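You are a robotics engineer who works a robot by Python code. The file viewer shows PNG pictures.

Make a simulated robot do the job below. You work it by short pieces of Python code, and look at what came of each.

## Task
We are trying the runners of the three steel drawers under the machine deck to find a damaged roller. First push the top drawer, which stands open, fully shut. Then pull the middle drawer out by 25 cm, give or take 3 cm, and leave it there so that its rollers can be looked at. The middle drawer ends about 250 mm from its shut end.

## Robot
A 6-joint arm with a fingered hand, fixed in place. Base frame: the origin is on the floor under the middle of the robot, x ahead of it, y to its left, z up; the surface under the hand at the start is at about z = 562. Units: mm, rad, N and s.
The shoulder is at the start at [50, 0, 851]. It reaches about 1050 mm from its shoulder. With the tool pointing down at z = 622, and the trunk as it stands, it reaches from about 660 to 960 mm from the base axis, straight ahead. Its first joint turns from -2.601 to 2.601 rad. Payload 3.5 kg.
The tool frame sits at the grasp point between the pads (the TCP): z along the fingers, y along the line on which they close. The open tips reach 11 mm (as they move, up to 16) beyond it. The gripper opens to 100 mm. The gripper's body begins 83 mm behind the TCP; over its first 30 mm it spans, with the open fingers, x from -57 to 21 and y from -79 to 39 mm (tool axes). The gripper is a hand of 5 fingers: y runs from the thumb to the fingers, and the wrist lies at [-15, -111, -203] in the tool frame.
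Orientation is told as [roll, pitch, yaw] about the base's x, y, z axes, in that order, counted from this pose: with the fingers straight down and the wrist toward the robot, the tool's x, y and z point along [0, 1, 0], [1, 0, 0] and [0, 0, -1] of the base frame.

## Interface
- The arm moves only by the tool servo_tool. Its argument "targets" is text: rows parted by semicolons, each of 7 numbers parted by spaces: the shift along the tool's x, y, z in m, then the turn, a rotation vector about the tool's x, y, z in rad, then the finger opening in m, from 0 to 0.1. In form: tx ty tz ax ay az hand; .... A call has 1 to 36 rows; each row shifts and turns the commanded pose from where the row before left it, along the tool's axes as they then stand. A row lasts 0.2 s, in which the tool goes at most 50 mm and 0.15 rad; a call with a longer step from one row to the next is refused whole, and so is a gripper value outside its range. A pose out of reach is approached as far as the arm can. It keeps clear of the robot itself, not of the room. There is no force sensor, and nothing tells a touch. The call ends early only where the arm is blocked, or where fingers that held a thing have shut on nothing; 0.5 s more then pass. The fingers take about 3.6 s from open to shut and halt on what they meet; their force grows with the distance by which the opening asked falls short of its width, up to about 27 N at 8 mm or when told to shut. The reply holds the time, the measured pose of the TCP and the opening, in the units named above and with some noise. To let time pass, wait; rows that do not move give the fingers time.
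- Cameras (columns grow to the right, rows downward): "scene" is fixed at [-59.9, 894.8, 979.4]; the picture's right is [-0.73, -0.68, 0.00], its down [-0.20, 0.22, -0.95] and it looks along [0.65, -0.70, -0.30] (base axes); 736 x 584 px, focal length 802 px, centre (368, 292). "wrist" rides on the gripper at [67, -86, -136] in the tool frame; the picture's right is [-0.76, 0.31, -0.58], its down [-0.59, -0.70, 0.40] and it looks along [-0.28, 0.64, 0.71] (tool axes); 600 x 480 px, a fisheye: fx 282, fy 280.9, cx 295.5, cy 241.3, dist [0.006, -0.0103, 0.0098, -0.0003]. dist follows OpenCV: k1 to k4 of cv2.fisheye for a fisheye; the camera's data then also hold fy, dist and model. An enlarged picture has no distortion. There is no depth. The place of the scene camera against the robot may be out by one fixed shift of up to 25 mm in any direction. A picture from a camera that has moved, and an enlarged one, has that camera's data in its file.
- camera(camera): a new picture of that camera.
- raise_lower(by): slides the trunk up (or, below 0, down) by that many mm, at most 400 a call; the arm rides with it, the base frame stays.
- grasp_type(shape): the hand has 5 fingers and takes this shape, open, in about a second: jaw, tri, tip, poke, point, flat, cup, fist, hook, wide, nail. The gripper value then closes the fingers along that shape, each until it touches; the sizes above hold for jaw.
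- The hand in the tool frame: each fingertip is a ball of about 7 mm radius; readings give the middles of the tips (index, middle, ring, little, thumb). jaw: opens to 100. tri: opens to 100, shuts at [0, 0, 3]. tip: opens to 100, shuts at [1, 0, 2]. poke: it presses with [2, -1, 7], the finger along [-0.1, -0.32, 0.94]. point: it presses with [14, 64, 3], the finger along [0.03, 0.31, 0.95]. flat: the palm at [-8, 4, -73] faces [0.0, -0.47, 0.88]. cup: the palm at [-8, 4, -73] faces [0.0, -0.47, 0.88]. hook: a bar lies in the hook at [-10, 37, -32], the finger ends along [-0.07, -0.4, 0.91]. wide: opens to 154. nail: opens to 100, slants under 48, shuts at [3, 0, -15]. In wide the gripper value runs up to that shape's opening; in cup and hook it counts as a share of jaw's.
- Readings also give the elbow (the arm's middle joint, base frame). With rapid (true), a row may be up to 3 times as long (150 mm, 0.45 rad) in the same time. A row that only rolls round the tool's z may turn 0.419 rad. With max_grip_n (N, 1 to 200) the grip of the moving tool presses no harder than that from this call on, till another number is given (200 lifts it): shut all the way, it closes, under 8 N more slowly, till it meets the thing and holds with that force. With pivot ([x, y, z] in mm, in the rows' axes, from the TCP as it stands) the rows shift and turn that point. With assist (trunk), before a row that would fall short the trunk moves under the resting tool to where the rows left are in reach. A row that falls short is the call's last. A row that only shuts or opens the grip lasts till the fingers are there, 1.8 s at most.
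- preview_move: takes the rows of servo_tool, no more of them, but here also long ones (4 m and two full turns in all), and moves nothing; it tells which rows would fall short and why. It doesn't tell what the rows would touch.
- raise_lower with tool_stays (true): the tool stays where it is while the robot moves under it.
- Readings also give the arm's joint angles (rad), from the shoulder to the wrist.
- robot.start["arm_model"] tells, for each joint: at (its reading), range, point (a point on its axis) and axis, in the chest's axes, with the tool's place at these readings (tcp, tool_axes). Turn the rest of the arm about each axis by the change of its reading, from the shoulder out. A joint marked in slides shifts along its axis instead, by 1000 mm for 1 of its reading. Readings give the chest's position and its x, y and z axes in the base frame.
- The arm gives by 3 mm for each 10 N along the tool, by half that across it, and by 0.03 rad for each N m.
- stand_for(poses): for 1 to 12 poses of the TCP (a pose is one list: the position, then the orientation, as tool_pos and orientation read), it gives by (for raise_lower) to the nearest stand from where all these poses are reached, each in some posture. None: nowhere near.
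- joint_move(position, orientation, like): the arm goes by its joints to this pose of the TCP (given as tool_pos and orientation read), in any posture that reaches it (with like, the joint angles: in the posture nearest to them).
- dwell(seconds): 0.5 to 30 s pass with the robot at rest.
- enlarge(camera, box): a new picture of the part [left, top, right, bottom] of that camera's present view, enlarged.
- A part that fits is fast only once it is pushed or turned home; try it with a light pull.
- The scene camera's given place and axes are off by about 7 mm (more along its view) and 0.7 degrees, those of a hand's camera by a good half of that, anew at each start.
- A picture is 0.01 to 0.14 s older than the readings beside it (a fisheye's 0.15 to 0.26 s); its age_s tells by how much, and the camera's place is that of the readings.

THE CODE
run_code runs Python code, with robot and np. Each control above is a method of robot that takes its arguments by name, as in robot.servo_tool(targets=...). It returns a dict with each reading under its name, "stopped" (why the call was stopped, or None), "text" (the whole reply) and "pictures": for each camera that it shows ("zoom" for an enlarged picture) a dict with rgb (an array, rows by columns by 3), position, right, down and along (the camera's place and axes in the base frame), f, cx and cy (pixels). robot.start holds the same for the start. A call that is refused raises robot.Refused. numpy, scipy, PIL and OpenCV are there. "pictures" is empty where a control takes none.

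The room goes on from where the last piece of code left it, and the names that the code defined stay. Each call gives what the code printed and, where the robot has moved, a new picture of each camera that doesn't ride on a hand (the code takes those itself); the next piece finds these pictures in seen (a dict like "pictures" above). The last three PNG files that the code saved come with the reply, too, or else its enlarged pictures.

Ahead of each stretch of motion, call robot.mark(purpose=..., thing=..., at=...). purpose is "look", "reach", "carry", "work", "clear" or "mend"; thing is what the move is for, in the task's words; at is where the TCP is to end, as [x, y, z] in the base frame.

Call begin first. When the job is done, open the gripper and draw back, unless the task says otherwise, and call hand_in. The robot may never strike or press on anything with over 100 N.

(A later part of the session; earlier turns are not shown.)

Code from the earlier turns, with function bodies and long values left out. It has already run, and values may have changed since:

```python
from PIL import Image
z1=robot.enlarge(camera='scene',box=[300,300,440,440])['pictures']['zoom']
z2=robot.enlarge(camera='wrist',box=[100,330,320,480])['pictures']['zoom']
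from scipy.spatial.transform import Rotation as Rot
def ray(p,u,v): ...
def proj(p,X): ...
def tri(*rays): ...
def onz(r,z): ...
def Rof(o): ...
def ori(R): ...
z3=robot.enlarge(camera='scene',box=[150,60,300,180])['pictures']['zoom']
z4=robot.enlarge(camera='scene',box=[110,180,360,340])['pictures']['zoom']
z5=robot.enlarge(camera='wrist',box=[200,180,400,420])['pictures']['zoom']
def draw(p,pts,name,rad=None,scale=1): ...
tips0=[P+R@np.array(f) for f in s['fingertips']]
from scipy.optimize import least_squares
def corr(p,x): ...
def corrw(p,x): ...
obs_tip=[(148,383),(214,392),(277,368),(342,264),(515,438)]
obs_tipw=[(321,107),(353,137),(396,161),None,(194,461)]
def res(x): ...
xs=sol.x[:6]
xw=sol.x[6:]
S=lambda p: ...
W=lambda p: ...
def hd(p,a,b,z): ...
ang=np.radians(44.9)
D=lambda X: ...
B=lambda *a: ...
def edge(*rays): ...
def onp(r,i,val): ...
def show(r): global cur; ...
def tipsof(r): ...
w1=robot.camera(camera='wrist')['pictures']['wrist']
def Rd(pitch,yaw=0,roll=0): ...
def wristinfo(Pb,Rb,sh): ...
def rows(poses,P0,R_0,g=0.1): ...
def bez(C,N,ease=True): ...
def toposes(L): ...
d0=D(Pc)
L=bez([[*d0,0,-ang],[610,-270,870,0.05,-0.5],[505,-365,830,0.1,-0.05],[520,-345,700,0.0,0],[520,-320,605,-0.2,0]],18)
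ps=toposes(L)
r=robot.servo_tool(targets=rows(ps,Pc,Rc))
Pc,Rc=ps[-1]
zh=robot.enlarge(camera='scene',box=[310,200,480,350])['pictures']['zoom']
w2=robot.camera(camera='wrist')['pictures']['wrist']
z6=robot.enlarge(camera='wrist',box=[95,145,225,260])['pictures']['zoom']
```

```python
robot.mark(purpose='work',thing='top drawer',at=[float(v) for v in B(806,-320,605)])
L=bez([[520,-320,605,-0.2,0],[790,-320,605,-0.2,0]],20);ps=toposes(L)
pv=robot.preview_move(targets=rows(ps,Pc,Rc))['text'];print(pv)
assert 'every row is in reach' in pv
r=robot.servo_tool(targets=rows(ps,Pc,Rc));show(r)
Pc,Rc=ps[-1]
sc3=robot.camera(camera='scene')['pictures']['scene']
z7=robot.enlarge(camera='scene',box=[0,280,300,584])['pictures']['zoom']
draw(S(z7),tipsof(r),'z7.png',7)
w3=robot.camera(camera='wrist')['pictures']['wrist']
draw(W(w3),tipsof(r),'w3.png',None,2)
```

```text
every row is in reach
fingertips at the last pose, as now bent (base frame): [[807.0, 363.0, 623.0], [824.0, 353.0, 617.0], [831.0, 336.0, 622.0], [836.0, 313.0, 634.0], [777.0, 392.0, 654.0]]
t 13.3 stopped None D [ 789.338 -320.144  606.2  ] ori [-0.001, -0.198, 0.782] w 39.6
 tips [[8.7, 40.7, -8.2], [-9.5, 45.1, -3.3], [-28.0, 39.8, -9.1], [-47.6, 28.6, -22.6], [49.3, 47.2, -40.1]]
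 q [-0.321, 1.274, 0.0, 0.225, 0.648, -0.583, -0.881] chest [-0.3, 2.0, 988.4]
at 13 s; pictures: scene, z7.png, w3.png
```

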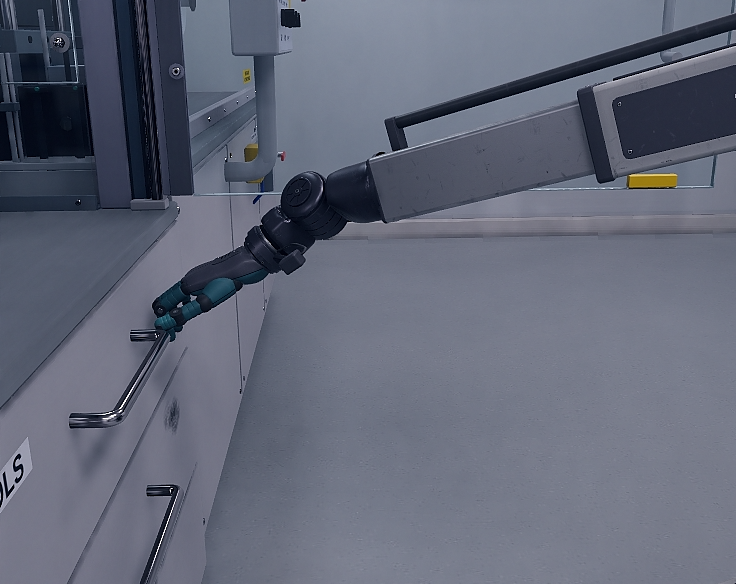

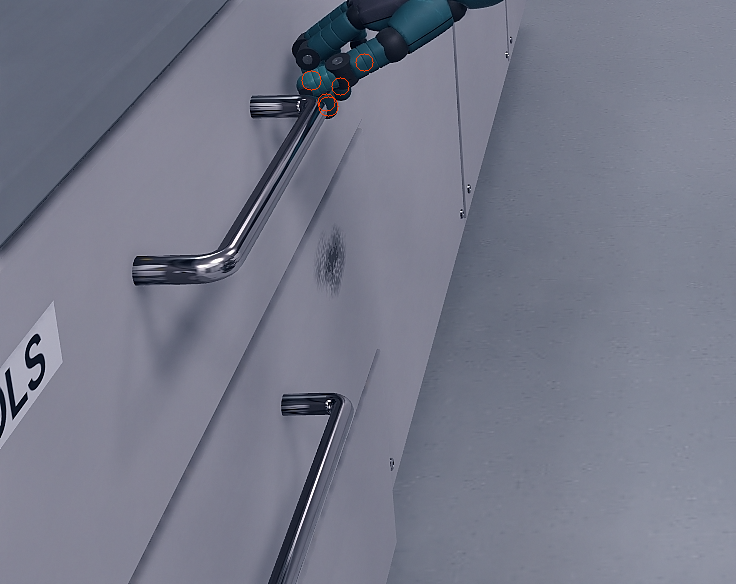

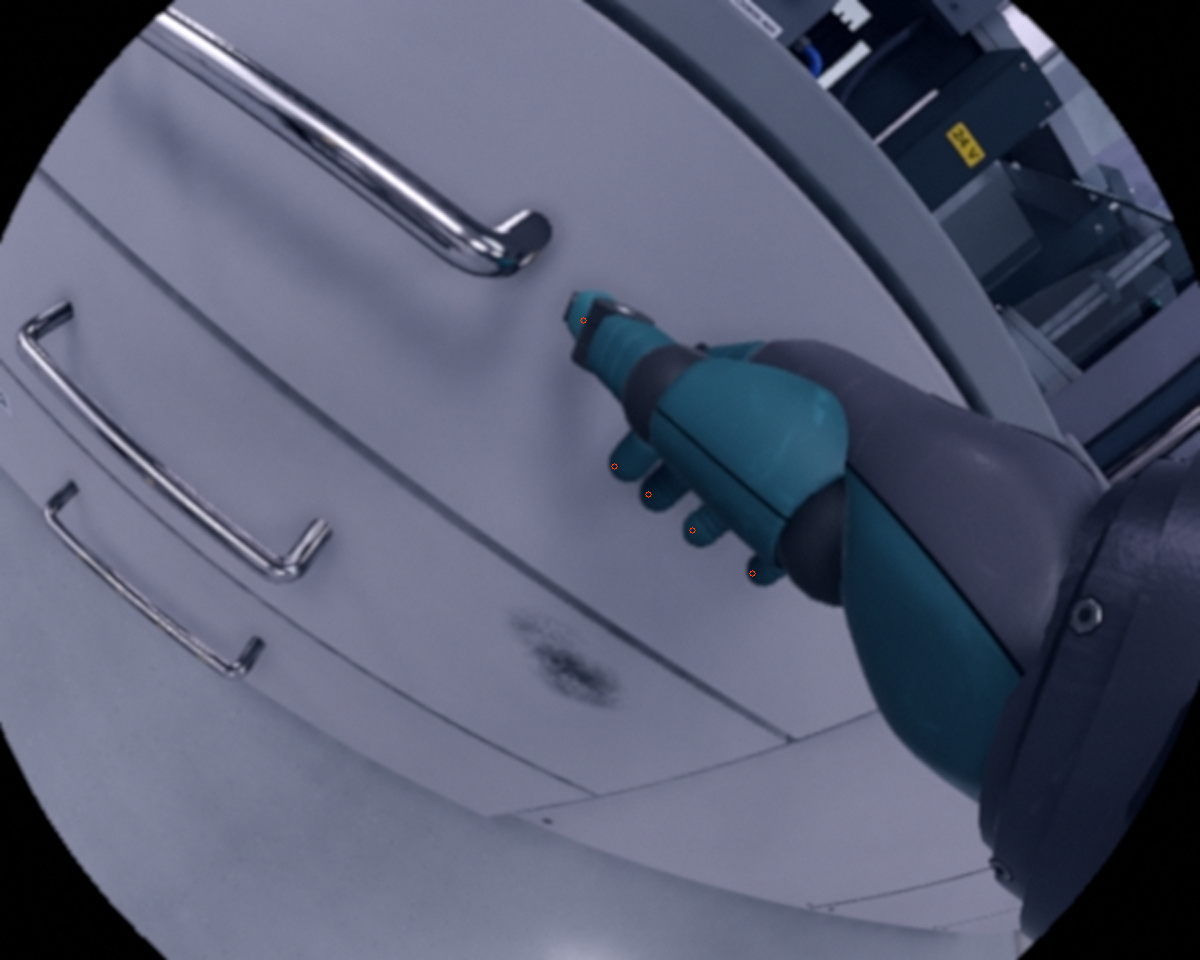

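```python
z8=robot.enlarge(camera='scene',box=[60,290,220,440])['pictures']['zoom']
z9=robot.enlarge(camera='scene',box=[90,465,240,584])['pictures']['zoom']
draw(S(z8),[],'z8.png');draw(S(z9),[],'z9.png')
print('top post foot',onp(ray(S(z7),251,107),1,-238),'near',onp(ray(S(z7),134,271),1,-22))
print('mid post foot',onp(ray(S(z7),282,405),1,-238),'corner',onp(ray(S(z7),342,405),1,-238))
for nm,a,b in[('mid corner',(342,405),(285,572)),('mid foot',(283,405),(321,528)),('top foot',(253,107),(534,229))]:
    X,e=tri(ray(S(z7),*a),ray(W(w3),b[0]/2,b[1]/2));print(nm,D(X),e)
for nm,a,b in[('bot far',(376,474),(236,673)),('bot near',(230,359),(50,513))]:
    X,e=tri(ray(W(w2),a[0]/2,a[1]/2),ray(W(w3),b[0]/2,b[1]/2));print(nm,D(X),e)
print('mid near',onp(ray(W(w3),25/2,338/2),1,-22))
```

```text
top post foot [ 858.209 -238.     649.575] near [861.727 -22.    645.765]
mid post foot [ 857.959 -238.     441.218] corner [ 818.956 -238.     440.056]
mid corner [ 821.066 -237.865  441.336] [2.4, 2.4]
mid foot [ 859.101 -239.683  441.149] [1.6, 1.6]
top foot [ 858.51  -240.191  651.823] [3.1, 3.1]
bot far [ 816.763 -239.303  248.865] [0.3, 0.3]
bot near [820.718 -23.633 243.126] [0.4, 0.4]
mid near [820.955 -22.    448.048]
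at 13 s; pictures: z8.png, z9.png
```

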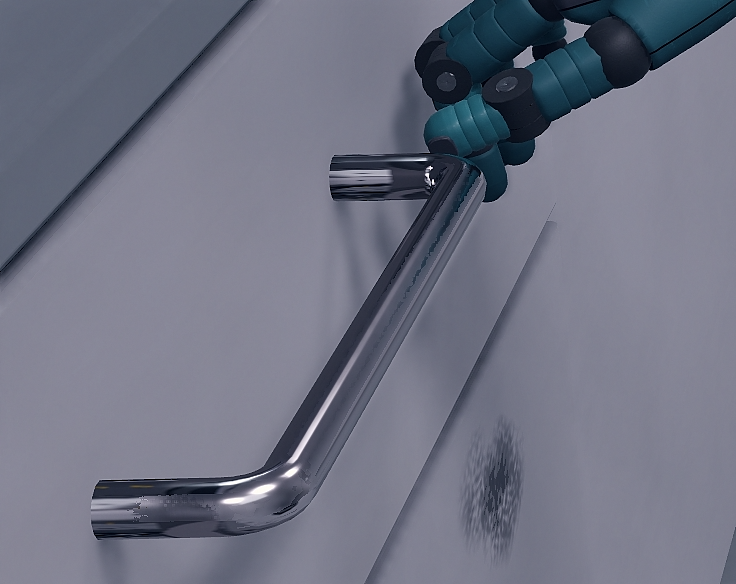

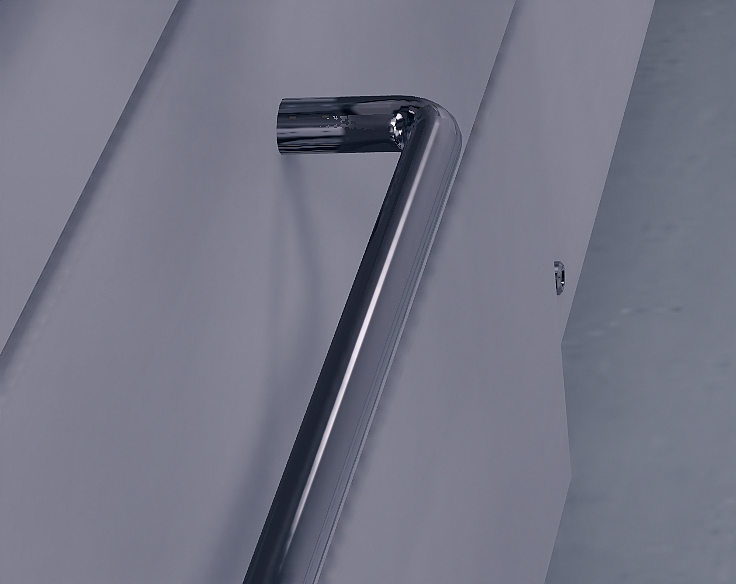

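```python
def enh(p,name):
    im=p['rgb'].astype(float);lo,hi=np.percentile(im,0.3),np.percentile(im,99.7)
    Image.fromarray(np.clip((im-lo)/(hi-lo)*255,0,255).astype(np.uint8)).save(name)
za=robot.enlarge(camera='scene',box=[155,320,215,368])['pictures']['zoom'];enh(za,'za.png')
zb=robot.enlarge(camera='scene',box=[165,440,225,488])['pictures']['zoom'];enh(zb,'zb.png')
zc=robot.enlarge(camera='wrist',box=[280,320,450,420])['pictures']['zoom'];enh(zc,'zc.png')
print(onp(ray(S(z8),331,177),1,-238),onp(ray(S(z9),279,126),1,-238),'knuckle',onp(ray(S(z8),414,58),1,-330))
```

```text
[ 858.406 -238.     649.851] [ 857.904 -238.     441.426] knuckle [ 852.945 -330.     657.486]
at 13 s; pictures: za.png, zb.png, zc.png
```

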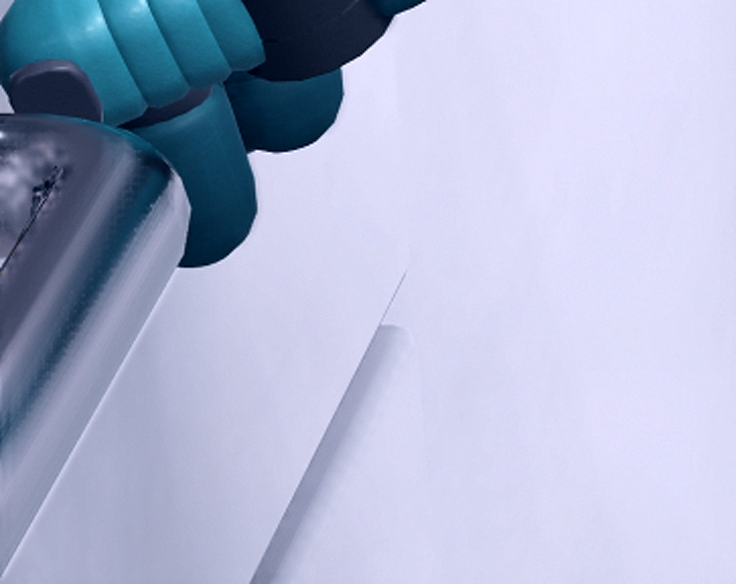

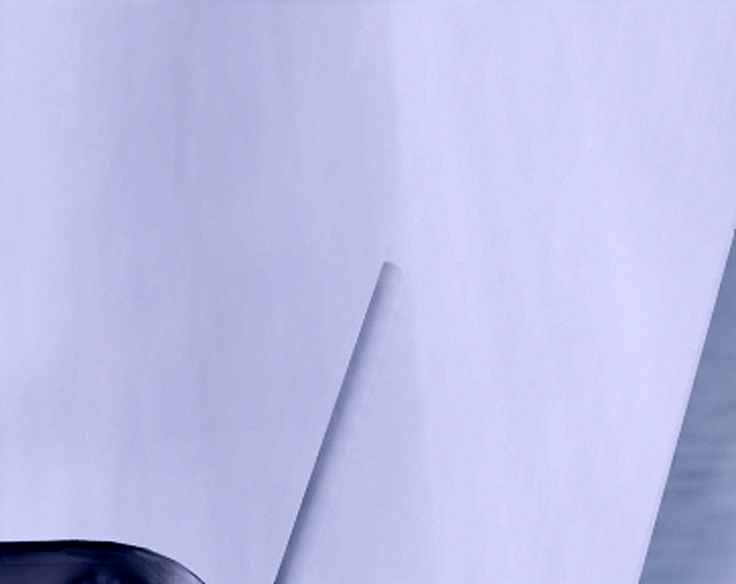

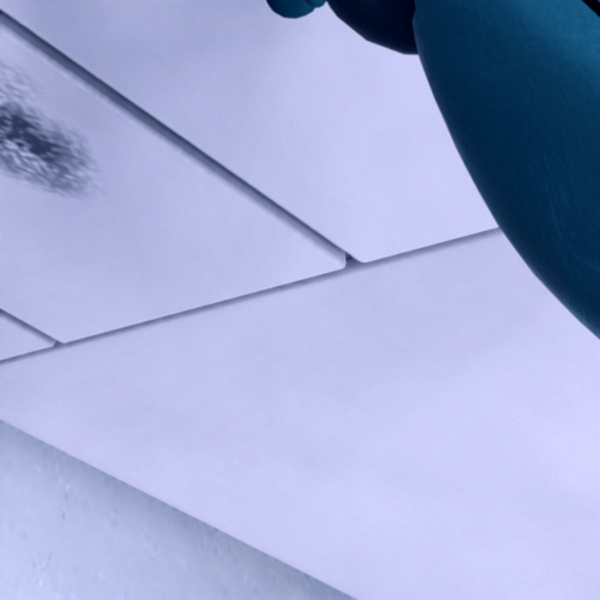

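```python
hand=[((8.7,40.7,-8.2),7.5),((-10,45.2,-2.5),7.5),((-28,39.8,-9.1),7.5),((-47.6,28.6,-22.6),7.5),((49.3,47.2,-40.1),10),
      ((-10,60.7,-43.7),9),((9,53.8,-44.6),9),((-28,54,-45),9),((-47,42,-50),9),((45,30,-52),13),((38,10,-68),14),
      ((8,32,-78),13),((-10,36,-78),13),((-45,24,-80),13),((-15,-10,-100),40),((-15,-45,-120),42),((67,-86,-136),28),((-15,-111,-203),55)]
def segd(X,A,Bb):
    A=np.array(A,float);Bb=np.array(Bb,float);u=np.clip((X-A)@(Bb-A)/((Bb-A)@(Bb-A)),0,1);return np.linalg.norm(X-A-u*(Bb-A))
def clear(Pb,Rb,nf=858,nm=858):
    o=[1e9]*3
    for c,rad in hand:
        X=D(Pb+Rb@np.array(c))
        for i,(z,f) in enumerate(((649,nf),(443,nm))):
            for A,Bb in(((f-39.5,-240,z),(f-39.5,-20,z)),((f,-240,z),(f-39.5,-240,z)),((f,-20,z),(f-39.5,-20,z))):
                o[i]=min(o[i],segd(X,A,Bb)-7-rad)
        o[2]=min(o[2],nm-X[0]-rad)
    return np.round(o,1)
L=bez([[790,-320,605,-0.2,0],[755,-325,560,-0.25,0.03],[760,-265,490,-0.35,0.15],[790,-120,495,-0.4,0.25],[800,-120,450,-0.4,0.25]],14);ps=toposes(L)
cl=[clear(*p) for p in ps]
for v,p,c in zip(L,ps,cl):print(v,wristinfo(*p,988.5),c)
Lp=L+[np.array([806,-120,405,-0.4,0.25]),np.array([545,-120,405,-0.4,0.25])]
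pv=robot.preview_move(targets=rows(toposes(Lp),Pc,Rc))['text'];print(pv)
cl=np.array(cl)
assert 'every row is in reach' in pv and cl[:,0].min()>12 and cl[:,1].min()>8 and cl[:,2].min()>5
robot.mark(purpose='reach',thing='middle drawer handle',at=[float(v) for v in B(806,-120,405)])
r=robot.servo_tool(targets=rows(ps,Pc,Rc));show(r)
Pc,Rc=ps[-1];r4=r
z10=robot.enlarge(camera='scene',box=[70,440,250,584])['pictures']['zoom']
draw(S(z10),tipsof(r),'z10.png',7)
w4=robot.camera(camera='wrist')['pictures']['wrist']
draw(W(w4),tipsof(r),'w4.png',None,2)
```

```text
[ 786.361 -320.254  599.99    -0.206    0.004] (705, np.float64(-17.5), np.float64(33.0)) [ 13.8 173.   12.1]
[ 781.051 -319.363  591.239   -0.216    0.011] (702, np.float64(-18.5), np.float64(32.4)) [ 13.8 164.8  17.9]
[ 775.286 -315.445  578.798   -0.232    0.025] (699, np.float64(-19.9), np.float64(31.5)) [ 16.3 152.3  24.4]
[ 770.445 -306.364  563.332   -0.252    0.046] (697, np.float64(-21.6), np.float64(30.5)) [ 24.  135.2  30.3]
[ 767.713 -290.435  546.183   -0.277    0.073] (695, np.float64(-23.5), np.float64(29.5)) [ 38.1 114.6  34.3]
[ 767.772 -267.227  529.056   -0.305    0.107] (694, np.float64(-25.5), np.float64(28.5)) [40.1 92.9 35.6]
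[ 770.625 -238.125  513.437   -0.331    0.142] (695, np.float64(-27.3), np.float64(27.5)) [43.2 73.2 34.2]
[ 775.627 -206.305  500.081   -0.355    0.176] (697, np.float64(-28.9), np.float64(26.7)) [52.1 60.6 30.5]
[ 781.712 -175.96   488.852   -0.374    0.204] (701, np.float64(-30.1), np.float64(25.8)) [58.7 50.4 25.5]
[ 787.739 -150.998  479.056   -0.387    0.226] (706, np.float64(-31.0), np.float64(25.1)) [62.2 42.1 20.3]
[ 792.822 -133.747  470.036   -0.395    0.24 ] (712, np.float64(-31.7), np.float64(24.5)) [66.4 35.  15.7]
[ 796.518 -124.269  461.708   -0.398    0.247] (718, np.float64(-32.2), np.float64(24.1)) [71.4 28.5 12.1]
[ 798.824 -120.628  454.694   -0.4      0.25 ] (723, np.float64(-32.6), np.float64(24.0)) [76.2 22.4  9.8]
[ 800.   -120.    450.     -0.4     0.25] (727, np.float64(-32.9), np.float64(23.9)) [79.7 18.4  8.6]
would fall short: row 16 (row 16: the arm would meet the robot's body; short by 83.0 mm and 0.0 rad; the last pose is in reach with the trunk moved by -100.0 mm; with assist the robot looks for a place from which the rows are in reach)
fingertips at the last pose, as now bent (base frame): [[481.0, 333.0, 430.0], [500.0, 329.0, 426.0], [511.0, 313.0, 429.0], [521.0, 290.0, 438.0], [442.0, 349.0, 461.0]]
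Traceback (most recent call last):
  File "code14", line 22, in <module>
    assert 'every row is in reach' in pv and cl[:,0].min()>12 and cl[:,1].min()>8 and cl[:,2].min()>5
           ^^^^^^^^^^^^^^^^^^^^^^^^^^^^^^^^^^^^^^^^^^^^^^^^^^^^^^^^^^^^^^^^^^^^^^^^^^^^^^^^^^^^^^^^^^
AssertionError
at 13 s; pictures: scene
```

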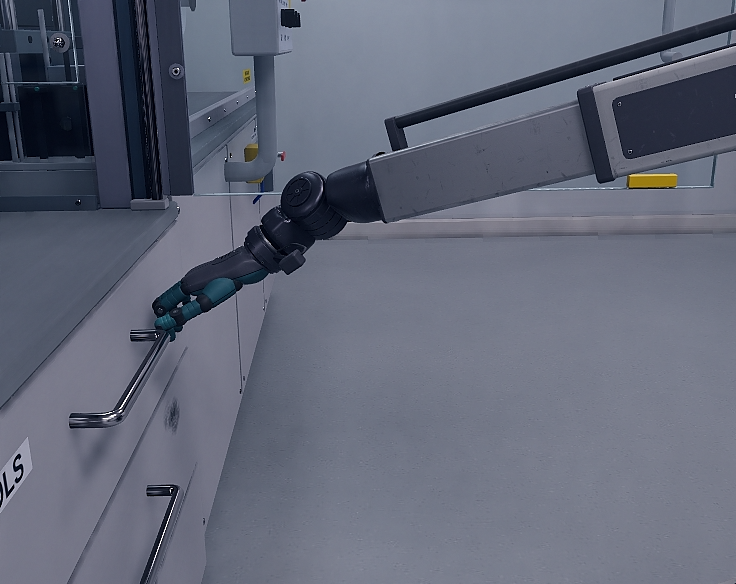

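```python
for tt in(-120,-155):
  for dz in (60,80,100):
    Lp=[np.array([806,tt,405+dz,-0.4,0.25]),np.array([540,tt,405+dz,-0.4,0.25])]
    pp=toposes(Lp)
    print(tt,dz,wristinfo(*pp[-1],988.5),robot.preview_move(targets=rows(pp,Pc,Rc))['text'].split('\n')[0][:170])
  poses=[[*B(nn,tt,zz),0,-0.4,ang+0.25] for nn,zz in[(800,450),(806,405),(680,405),(540,405),(556,455)]]
  print(robot.stand_for(poses=[[float(v) for v in p] for p in poses])['text'])
```

```text
-120 60 (525, np.float64(-46.3), np.float64(33.3)) would fall short: row 2 (row 2: the arm would meet the robot's body; short by 6.0 mm and 0.0 rad; the last pose is in reach with the trunk moved by -50.0 mm; with assist 
-120 80 (511, np.float64(-44.8), np.float64(32.9)) every row is in reach
-120 100 (497, np.float64(-43.1), np.float64(32.6)) every row is in reach
by: None
-155 60 (536, np.float64(-45.1), np.float64(36.4)) every row is in reach
-155 80 (522, np.float64(-43.6), np.float64(36.1)) every row is in reach
-155 100 (508, np.float64(-42.0), np.float64(36.0)) every row is in reach
by: -100.0
at 13 s; pictures: scene
```

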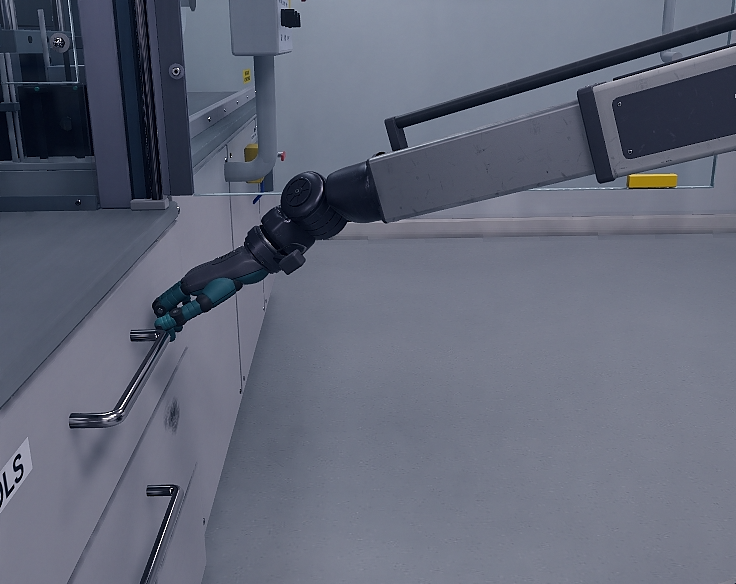

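```python
robot.mark(purpose='reach',thing='middle drawer handle',at=[float(v) for v in B(806,-150,405)])
c0=cur['chest position'][2]
r=robot.raise_lower(by=-90);show(r)
Pc=Pc+np.array([0,0,-90.]);print('cmd',D(Pc))
L=bez([[790,-320,515,-0.2,0],[782,-295,490,-0.27,0.06],[785,-160,480,-0.4,0.25],[800,-150,450,-0.4,0.25]],10);ps=toposes(L)
cl=np.array([clear(*p) for p in ps]);print(cl.min(0))
Lp=L+[np.array([806,-150,405,-0.4,0.25]),np.array([540,-150,405,-0.4,0.25])]
pv=robot.preview_move(targets=rows(toposes(Lp),Pc,Rc))['text'];print(pv)
assert 'every row is in reach' in pv and cl[:,0].min()>12 and cl[:,1].min()>8 and cl[:,2].min()>5 and np.linalg.norm(Pc-r['tool_pos'])<4
r=robot.servo_tool(targets=rows(ps,Pc,Rc));show(r)
Pc,Rc=ps[-1];r4=r
z10=robot.enlarge(camera='scene',box=[70,440,250,584])['pictures']['zoom']
draw(S(z10),tipsof(r),'z10.png',7)
w4=robot.camera(camera='wrist')['pictures']['wrist']
draw(W(w4),tipsof(r),'w4.png',None,2)
```

```text
t 14.9 stopped None D [ 789.691 -320.214  516.5  ] ori [-0.001, -0.198, 0.782] w 39.6
 tips [[8.7, 40.7, -8.2], [-9.5, 45.1, -3.3], [-28.0, 39.8, -9.1], [-47.6, 28.6, -22.6], [49.3, 47.2, -40.1]]
 q [-0.321, 1.274, 0.0, 0.225, 0.646, -0.583, -0.88] chest [-0.7, 0.2, 899.2]
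cmd [ 790. -320.  515.]
[55.4 18.4  8.6]
every row is in reach
fingertips at the last pose, as now bent (base frame): [[499.0, 308.0, 430.0], [518.0, 304.0, 426.0], [529.0, 288.0, 429.0], [539.0, 265.0, 438.0], [460.0, 324.0, 461.0]]
t 17.3 stopped None D [ 799.575 -149.36   451.2  ] ori [0.002, -0.4, 1.029] w 39.6
 tips [[8.7, 40.7, -8.2], [-9.5, 45.1, -3.3], [-28.0, 39.8, -9.1], [-47.6, 28.6, -22.6], [49.3, 47.2, -40.1]]
 q [-0.497, 1.112, 0.0, 0.208, 1.311, -0.473, -1.564] chest [-0.9, 0.4, 899.2]
at 17 s; pictures: scene, z10.png, w4.png
```

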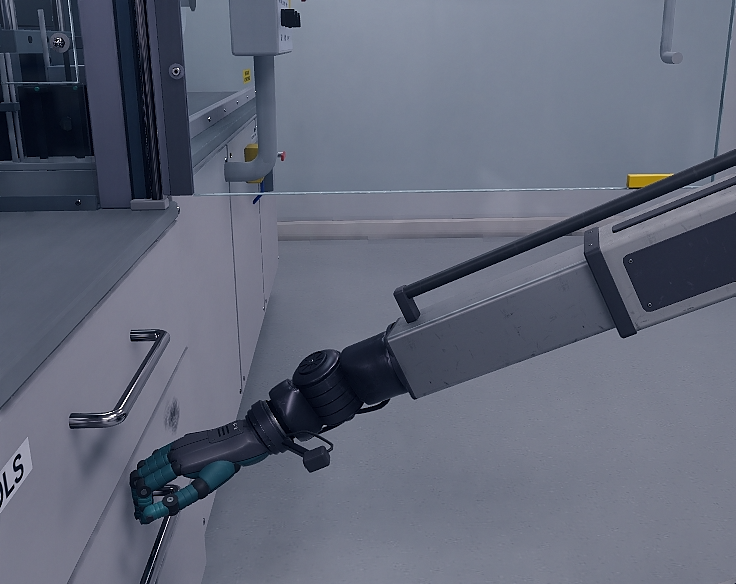

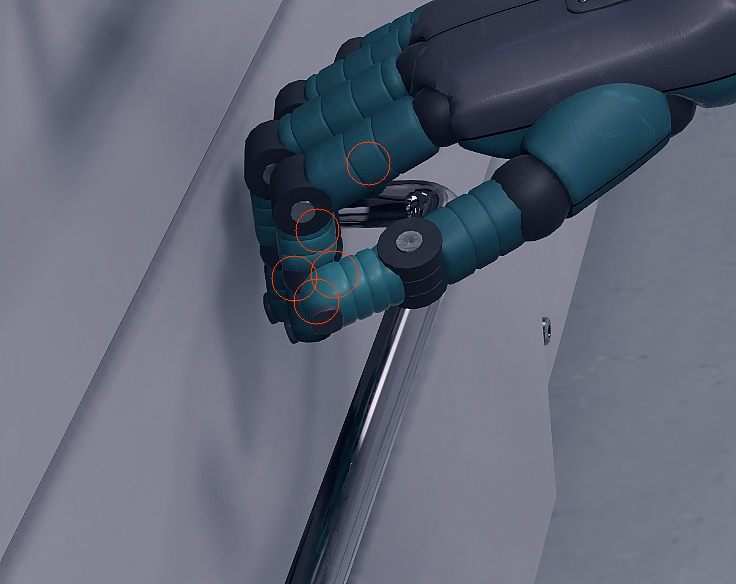

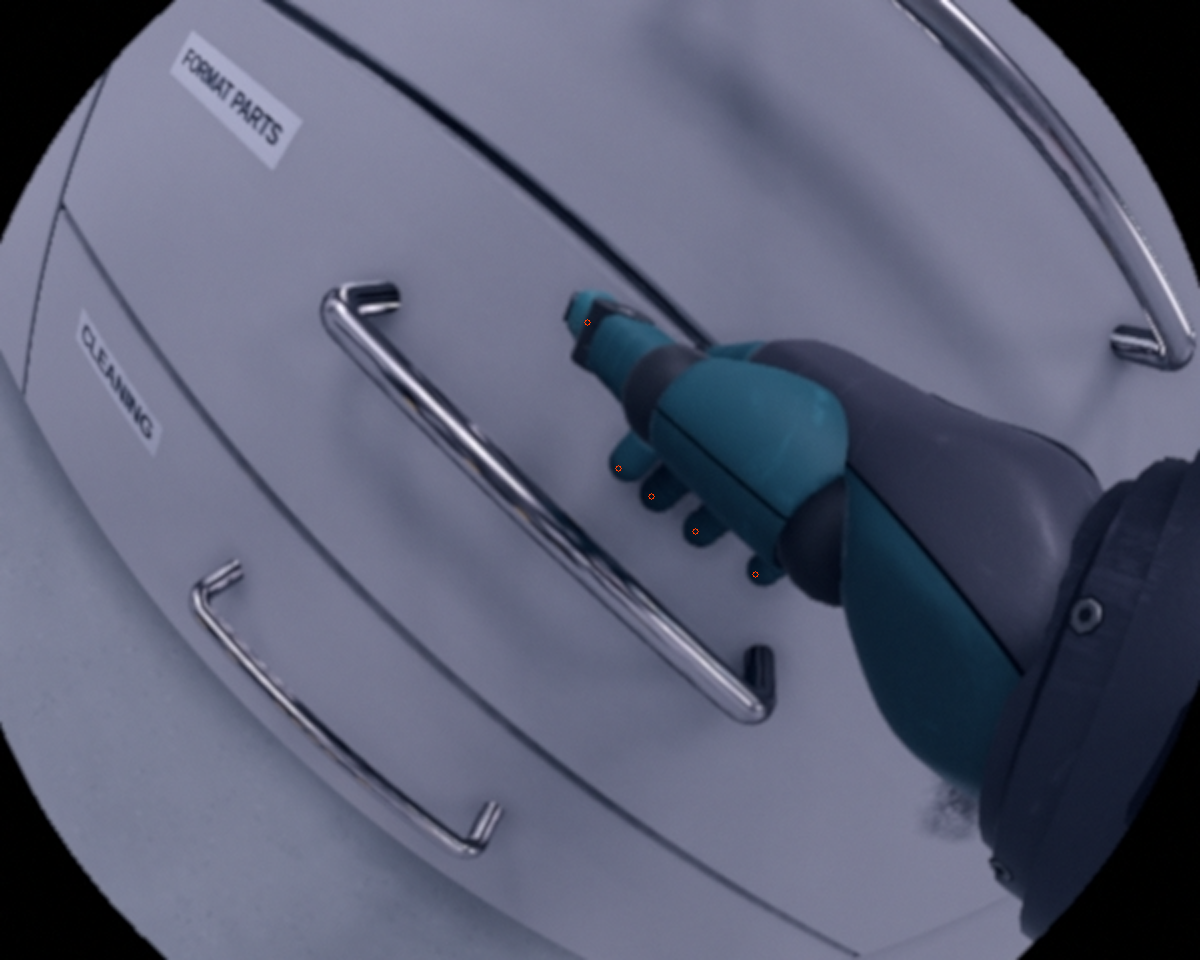

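```python
tips4=tipsof(r4)
# model: nf, tl, tr, ztop, zmid, zbot, standoff, n0(top open), dyaw
def mp(m,which,side,part,opened=False):
    nf=m[7] if opened else m[0]
    tt=m[1] if side=='L' else m[2]
    return B(nf-(m[6] if part=='c' else 0)+m[8]*(tt+130),tt,m[3+which])
so=[(z1,412,129,0,'R','c',1),(z1,457,473,0,'L','c',1),(z8,335,177,0,'R','f',0),(z8,99,509,0,'L','f',0),(z9,283,126,1,'R','f',0),(z9,437,123,1,'R','c',0)]
wo=[(z2,519,237,0,'R','c',1,4),(z2,148,499,0,'L','c',1,6),(w2,261,123,0,'R','c',1,2.5),(w2,188,237,2,'R','c',0,1.2),(w2,115,179.5,2,'L','c',0,1.2),
    (w3,142.5,287,1,'R','c',0,1.5),(w3,160.5,264,1,'R','f',0,1.2),(w3,12,168,1,'L','c',0,1.5),(w3,34,155.5,1,'L','f',0,1.2),(w3,267,114.5,0,'R','f',0,1.5),(w3,118,337,2,'R','c',0,1.2),(w3,25,256.5,2,'L','c',0,1.2),
    (w4,166,151,1,'L','c',0,2),(w4,194.5,148.5,1,'L','f',0,1.2),(w4,379,356,1,'R','c',0,2),(w4,379.5,328,1,'R','f',0,1.2),(w4,560,171,0,'R','f',0,1.5),(w4,99,298,2,'L','c',0,1.2),(w4,118.5,284.5,2,'L','f',0,1.2),(w4,236.5,426,2,'R','c',0,1.2),(w4,246.5,403.5,2,'R','f',0,1.2)]
def res2(x):
    m=x[12:]
    r=list(x[:3]/14)+list(x[3:6]/0.009)+list(x[6:9]/3)+list(x[9:12]/0.006)
    for X,o in zip(tips0,obs_tip): r+=list((proj(corr(z3,x[:6]),X)-o)/7)
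    for X,o in zip(tips4[:2],[(312,320),(288,298)]): r+=list((proj(corr(z10,x[:6]),X)-o)/5)
    for X,o in zip(tips0,obs_tipw):
        if o: r+=list((proj(corrw(z5,x[6:12]),X)-o)/5)
    for X,o in zip(tips4[:4],[(313,231.5),(328.5,247.5),(349.5,264.5),(381.5,284.5)]): r+=list((proj(corrw(w4,x[6:12]),X)-o)/2.5)
    for p,u,v,*k in so: r+=list((proj(corr(p,x[:6]),mp(m,*k))-(u,v))/4)
    for p,u,v,a,b,c,d,sg in wo: r+=list((proj(corrw(p,x[6:12]),mp(m,a,b,c,d))-(u,v))/sg)
    return np.array(r)
x0=np.r_[xs,xw,858,-20,-240,650,445,245,40,604,0]
sol=least_squares(res2,x0,x_scale='jac');print(sol.x[:12]);print(sol.x[12:]);print(np.sqrt(np.diag(np.linalg.inv(sol.jac.T@sol.jac)))[12:]);print(np.sqrt(np.mean(sol.fun**2)),np.abs(sol.fun).max())
xs=sol.x[:6];xw=sol.x[6:12];m=sol.x[12:]
print([D(X) for X in tips4])
print('middle finger back',onp(ray(S(z10),265,305),1,D(tips4[1])[1]),'pip',onp(ray(S(z10),245,160),1,D(tips4[1])[1]+3))
draw(W(w4),tips4+[mp(m,i,a,b) for i in range(3) for a in'LR' for b in 'cf'],'w4.png',None,2)
draw(S(z10),tips4,'z10.png',7)
```

```text
[30.142 -9.619  0.019  0.008 -0.004  0.004 -0.69   0.63  -2.236  0.001
 -0.002 -0.008]
[ 855.737  -16.586 -237.199  654.171  447.436  241.335   37.787  603.655
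   -0.001]
[0.856 1.072 0.815 0.788 0.862 1.731 0.778 1.163 0.004]
0.7831703089115347 2.2781009373959478
[array([ 830.727, -132.608,  474.618]), array([ 840.941, -148.802,  471.785]), array([ 838.525, -168.49 ,  475.029]), array([ 828.2  , -191.308,  483.066]), array([814.607, -94.857, 506.606])]
middle finger back [ 848.358 -148.802  469.748] pip [ 848.535 -145.802  517.211]
at 17 s; pictures: w4.png, z10.png
```

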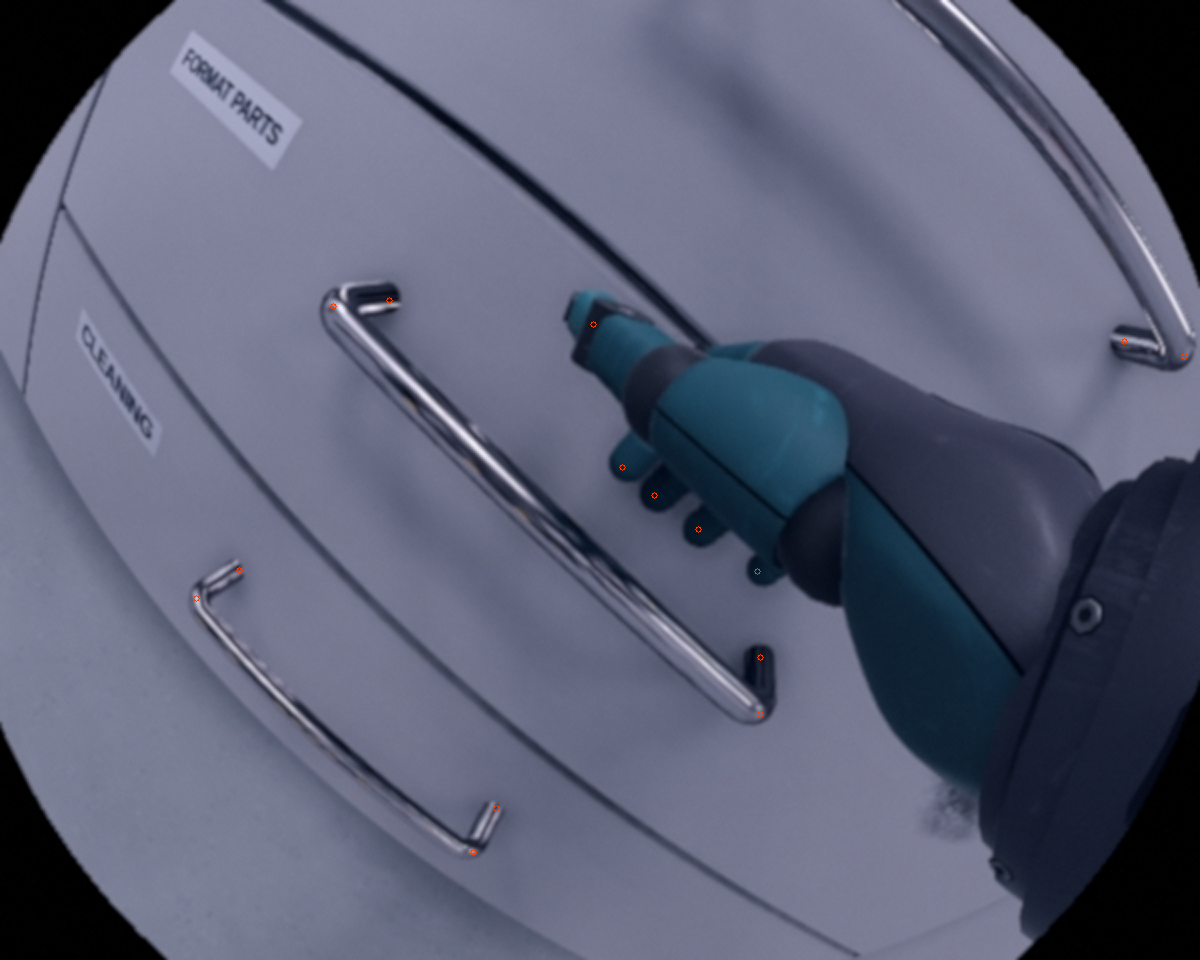

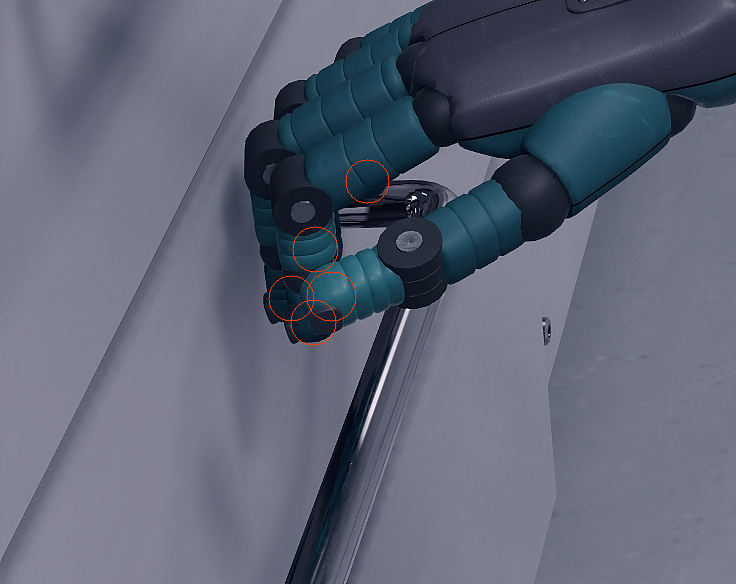

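```python
robot.mark(purpose='reach',thing='middle drawer handle',at=[float(v) for v in B(805,-150,409)])
L=bez([[800,-150,450,-0.4,0.25],[806,-150,445,-0.4,0.25],[805,-150,435,-0.4,0.25],[805,-150,409,-0.4,0.25]],6);ps=toposes(L)
print(np.array(L))
r=robot.servo_tool(targets=rows(ps,Pc,Rc));show(r)
Pc,Rc=ps[-1];r5=r
z11=robot.enlarge(camera='scene',box=[70,440,250,584])['pictures']['zoom']
draw(S(z11),[],'z11.png',7)
z12=robot.enlarge(camera='wrist',box=[250,120,450,320])['pictures']['zoom']
draw(W(z12),[],'z12.png')
print([D(X) for X in tipsof(r)])
```

```text
[[ 801.483 -150.     448.486   -0.4      0.25 ]
 [ 803.494 -150.     444.619   -0.4      0.25 ]
 [ 804.75  -150.     437.375   -0.4      0.25 ]
 [ 805.061 -150.     426.823   -0.4      0.25 ]
 [ 805.019 -150.     415.772   -0.4      0.25 ]
 [ 805.    -150.     409.      -0.4      0.25 ]]
t 18.8 stopped None D [ 804.739 -150.129  408.3  ] ori [0.002, -0.4, 1.029] w 39.6
 tips [[8.7, 40.7, -8.2], [-9.5, 45.1, -3.3], [-28.0, 39.8, -9.1], [-47.6, 28.6, -22.6], [49.3, 47.2, -40.1]]
 q [-0.497, 1.063, 0.0, 0.23, 1.407, -0.463, -1.67] chest [-0.9, 0.4, 899.2]
[array([ 835.89 , -133.377,  431.718]), array([ 846.104, -149.571,  428.885]), array([ 843.688, -169.259,  432.129]), array([ 833.363, -192.077,  440.166]), array([819.77 , -95.626, 463.706])]
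at 19 s; pictures: scene, z11.png, z12.png
```

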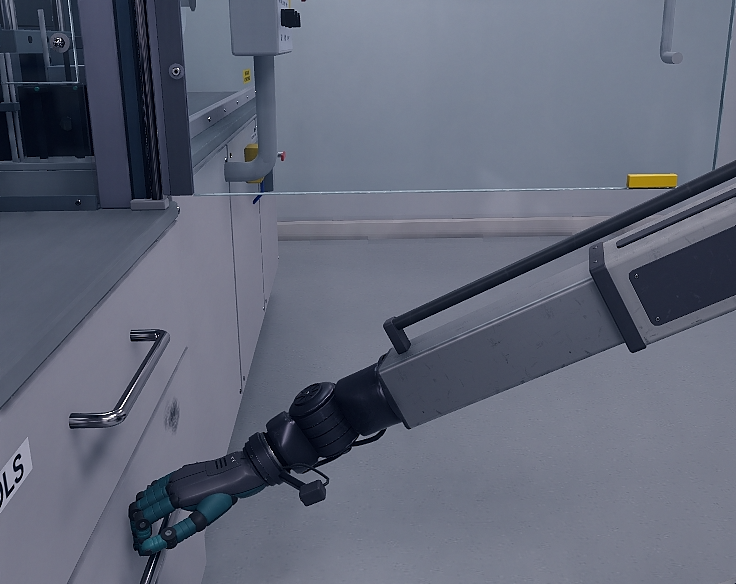

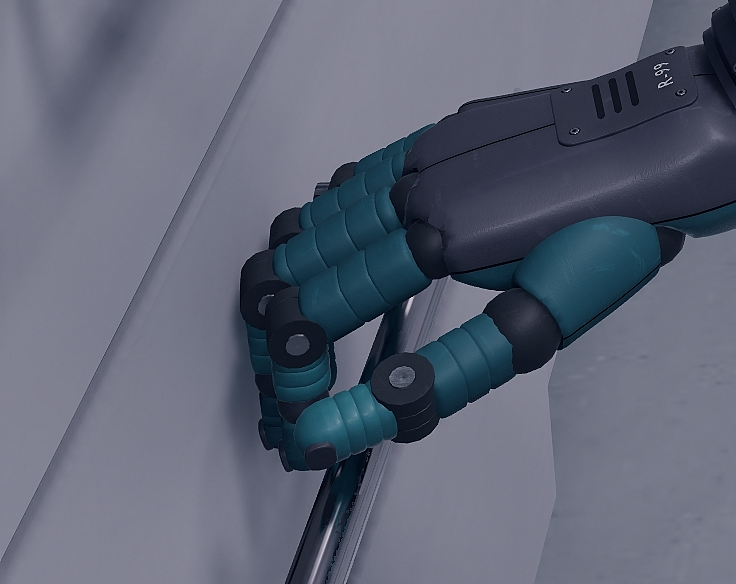

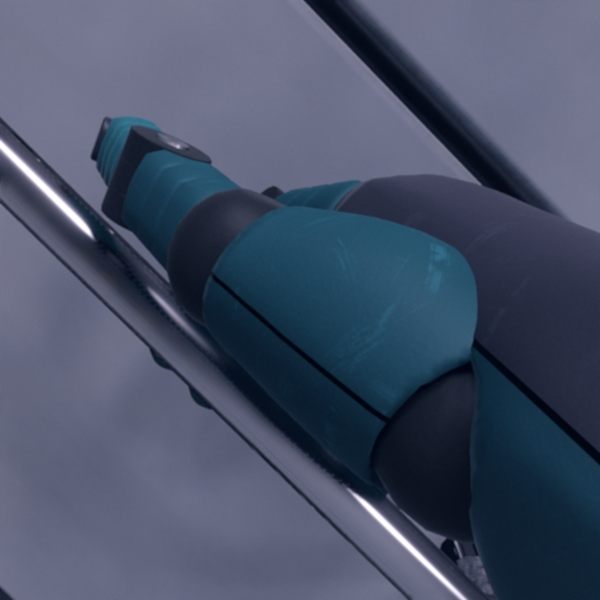

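```python
print('cam',D(W(z12)['position']))
for u,v in[(0,118),(0,203),(100,222),(100,298),(300,490),(415,599)]:
    print(onp(ray(W(z12),u,v),0,817.3))
draw(W(z12),tipsof(r5),'z12.png',7)
```

```text
cam [ 656.887 -117.932  501.553]
[817.3   -67.37  453.166]
[817.3   -79.274 438.292]
[817.3   -99.871 452.237]
[ 817.3   -111.851  438.759]
[ 817.3   -179.552  439.349]
[ 817.3   -219.593  439.968]
at 19 s; pictures: z12.png
```

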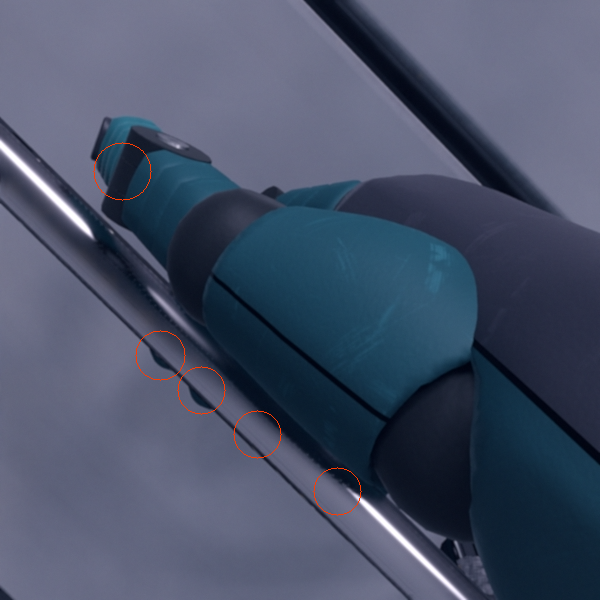

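```python
robot.mark(purpose='work',thing='middle drawer',at=[float(v) for v in B(550,-150,407)])
L=[np.array([nn,-150,zz,-0.4,0.25]) for nn,zz in[(802,407.5),(798,407),(793,407),(787,407),(780,407),(775,407)]];ps=toposes(L)
r=robot.servo_tool(targets=rows(ps,Pc,Rc));show(r)
Pc,Rc=ps[-1];r6=r
z11=robot.enlarge(camera='scene',box=[90,440,270,584])['pictures']['zoom']
draw(S(z11),[],'z11.png',7)
w6=robot.camera(camera='wrist')['pictures']['wrist']
draw(W(w6),tipsof(r),'w6.png',None,2)
print([D(X) for X in tipsof(r)])
```

```text
t 20.5 stopped None D [ 777.372 -149.257  407.7  ] ori [0.005, -0.398, 1.03] w 38.9
 tips [[9.9, 38.9, -10.2], [-9.5, 45.1, -3.3], [-28.0, 39.8, -9.1], [-47.1, 26.7, -24.1], [49.3, 47.2, -40.1]]
 q [-0.485, 1.042, 0.0, 0.209, 1.435, -0.473, -1.71] chest [-0.9, 0.3, 899.2]
[array([ 805.895, -131.93 ,  432.225]), array([ 818.79 , -148.655,  428.178]), array([ 816.425, -168.355,  431.385]), array([ 803.787, -191.305,  440.047]), array([792.431, -94.843, 463.186])]
at 20 s; pictures: scene, z11.png, w6.png
```

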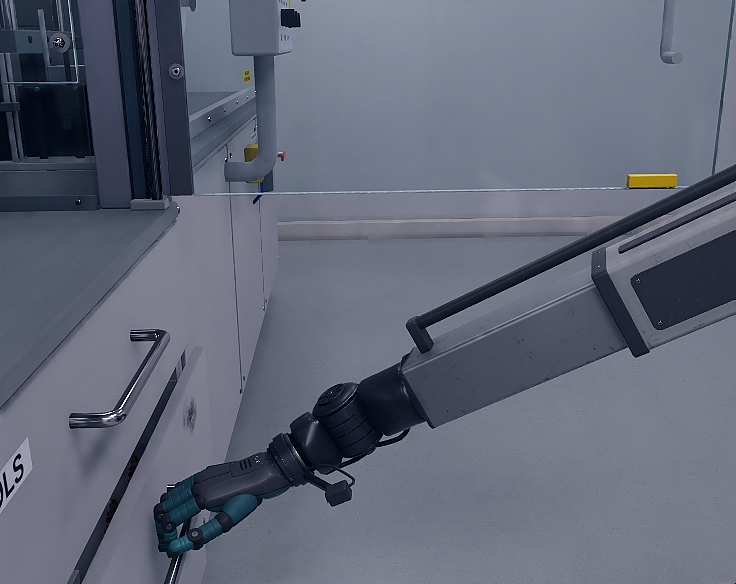

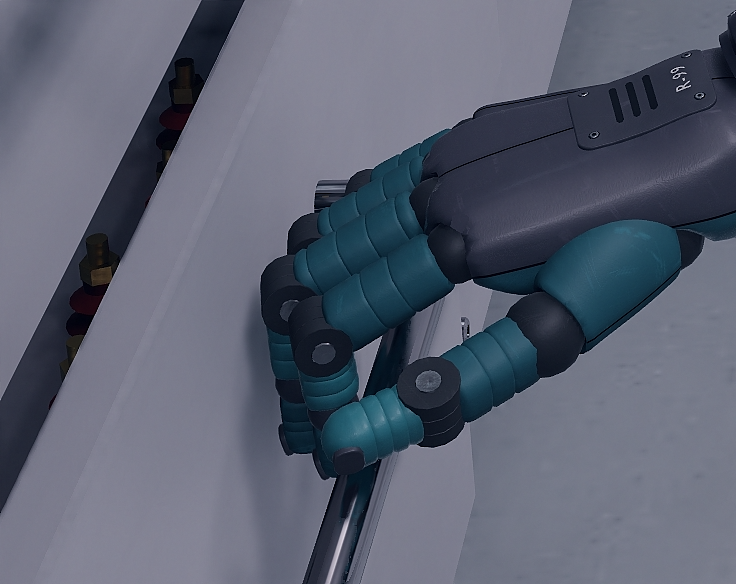

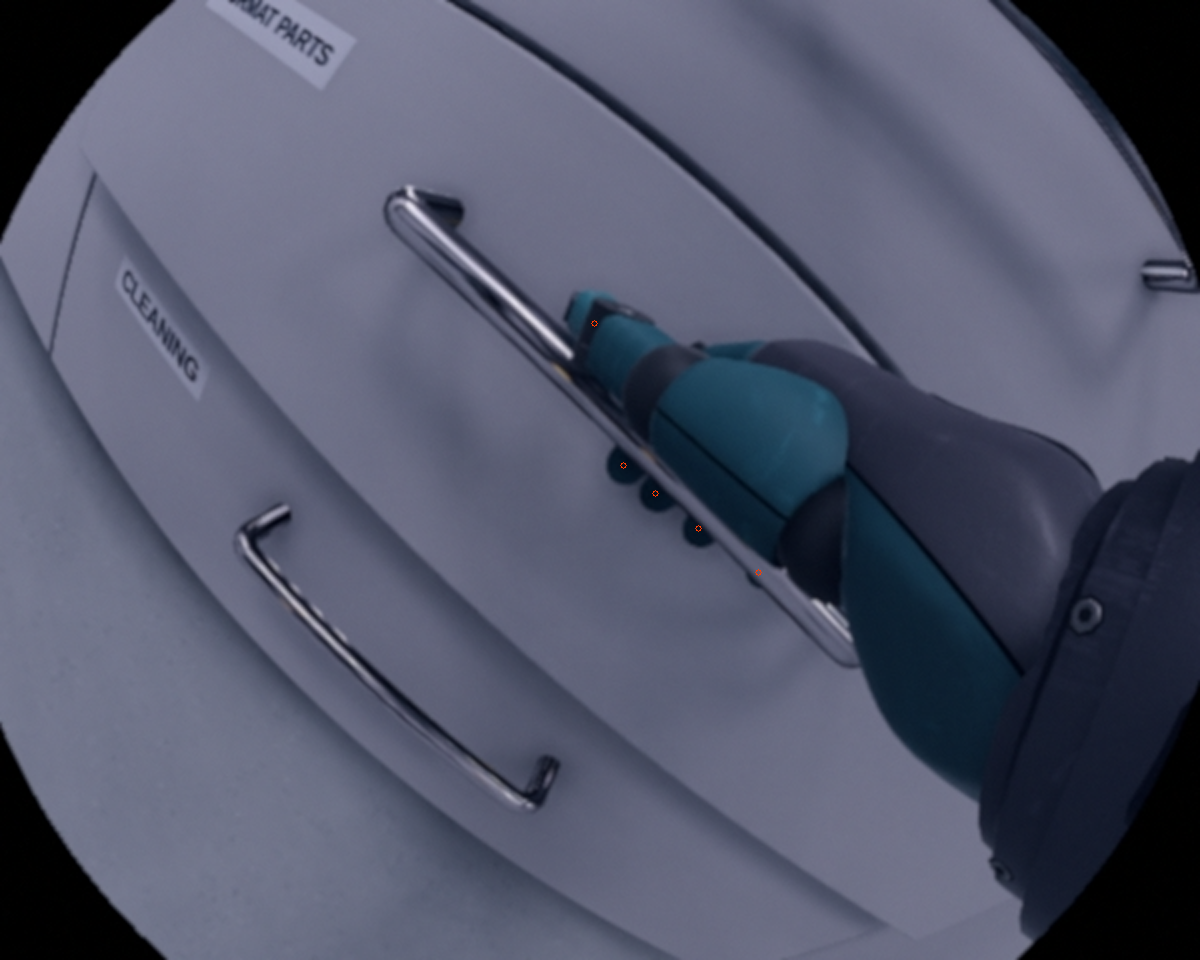

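```python
nf0=onp(ray(S(z9),283,126),1,m[2])[0];nf1=onp(ray(S(z11),318,203),1,m[2])[0];print(nf0,nf1,nf0-nf1)
robot.mark(purpose='work',thing='middle drawer',at=[float(v) for v in B(553,-150,407)])
N=22
L=[np.array([775-222*(1-np.cos(np.pi*i/N))/2,-150,407,-0.4,0.25]) for i in range(1,N+1)];ps=toposes(L)
pv=robot.preview_move(targets=rows(ps,Pc,Rc))['text'];print(pv)
assert 'every row is in reach' in pv
r=robot.servo_tool(targets=rows(ps,Pc,Rc));show(r)
Pc,Rc=ps[-1];r7=r
z13=robot.enlarge(camera='scene',box=[290,440,470,584])['pictures']['zoom']
draw(S(z13),[],'z13.png',7)
w7=robot.camera(camera='wrist')['pictures']['wrist']
draw(W(w7),tipsof(r),'w7.png',None,2)
print([D(X) for X in tipsof(r)])
```

```text
856.0776242378972 831.3336022013157 24.744022036581555
every row is in reach
fingertips at the last pose, as now bent (base frame): [[506.0, 315.0, 432.0], [527.0, 313.0, 428.0], [538.0, 297.0, 432.0], [546.0, 273.0, 441.0], [469.0, 333.0, 463.0]]
t 25.1 stopped None D [ 554.352 -150.354  407.9  ] ori [0.005, -0.398, 1.03] w 39.6
 tips [[8.5, 41.7, -8.6], [-9.5, 45.1, -3.3], [-28.0, 39.8, -9.1], [-47.3, 28.9, -22.3], [49.3, 47.2, -40.1]]
 q [-0.316, 0.841, 0.0, 0.042, 1.672, -0.609, -2.103] chest [-1.1, 0.1, 899.2]
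[array([ 586.321, -133.595,  432.029]), array([ 595.77 , -149.751,  428.378]), array([ 593.405, -169.452,  431.585]), array([ 583.458, -191.922,  439.44 ]), array([569.411, -95.94 , 463.386])]
at 25 s; pictures: scene, z13.png, w7.png
```

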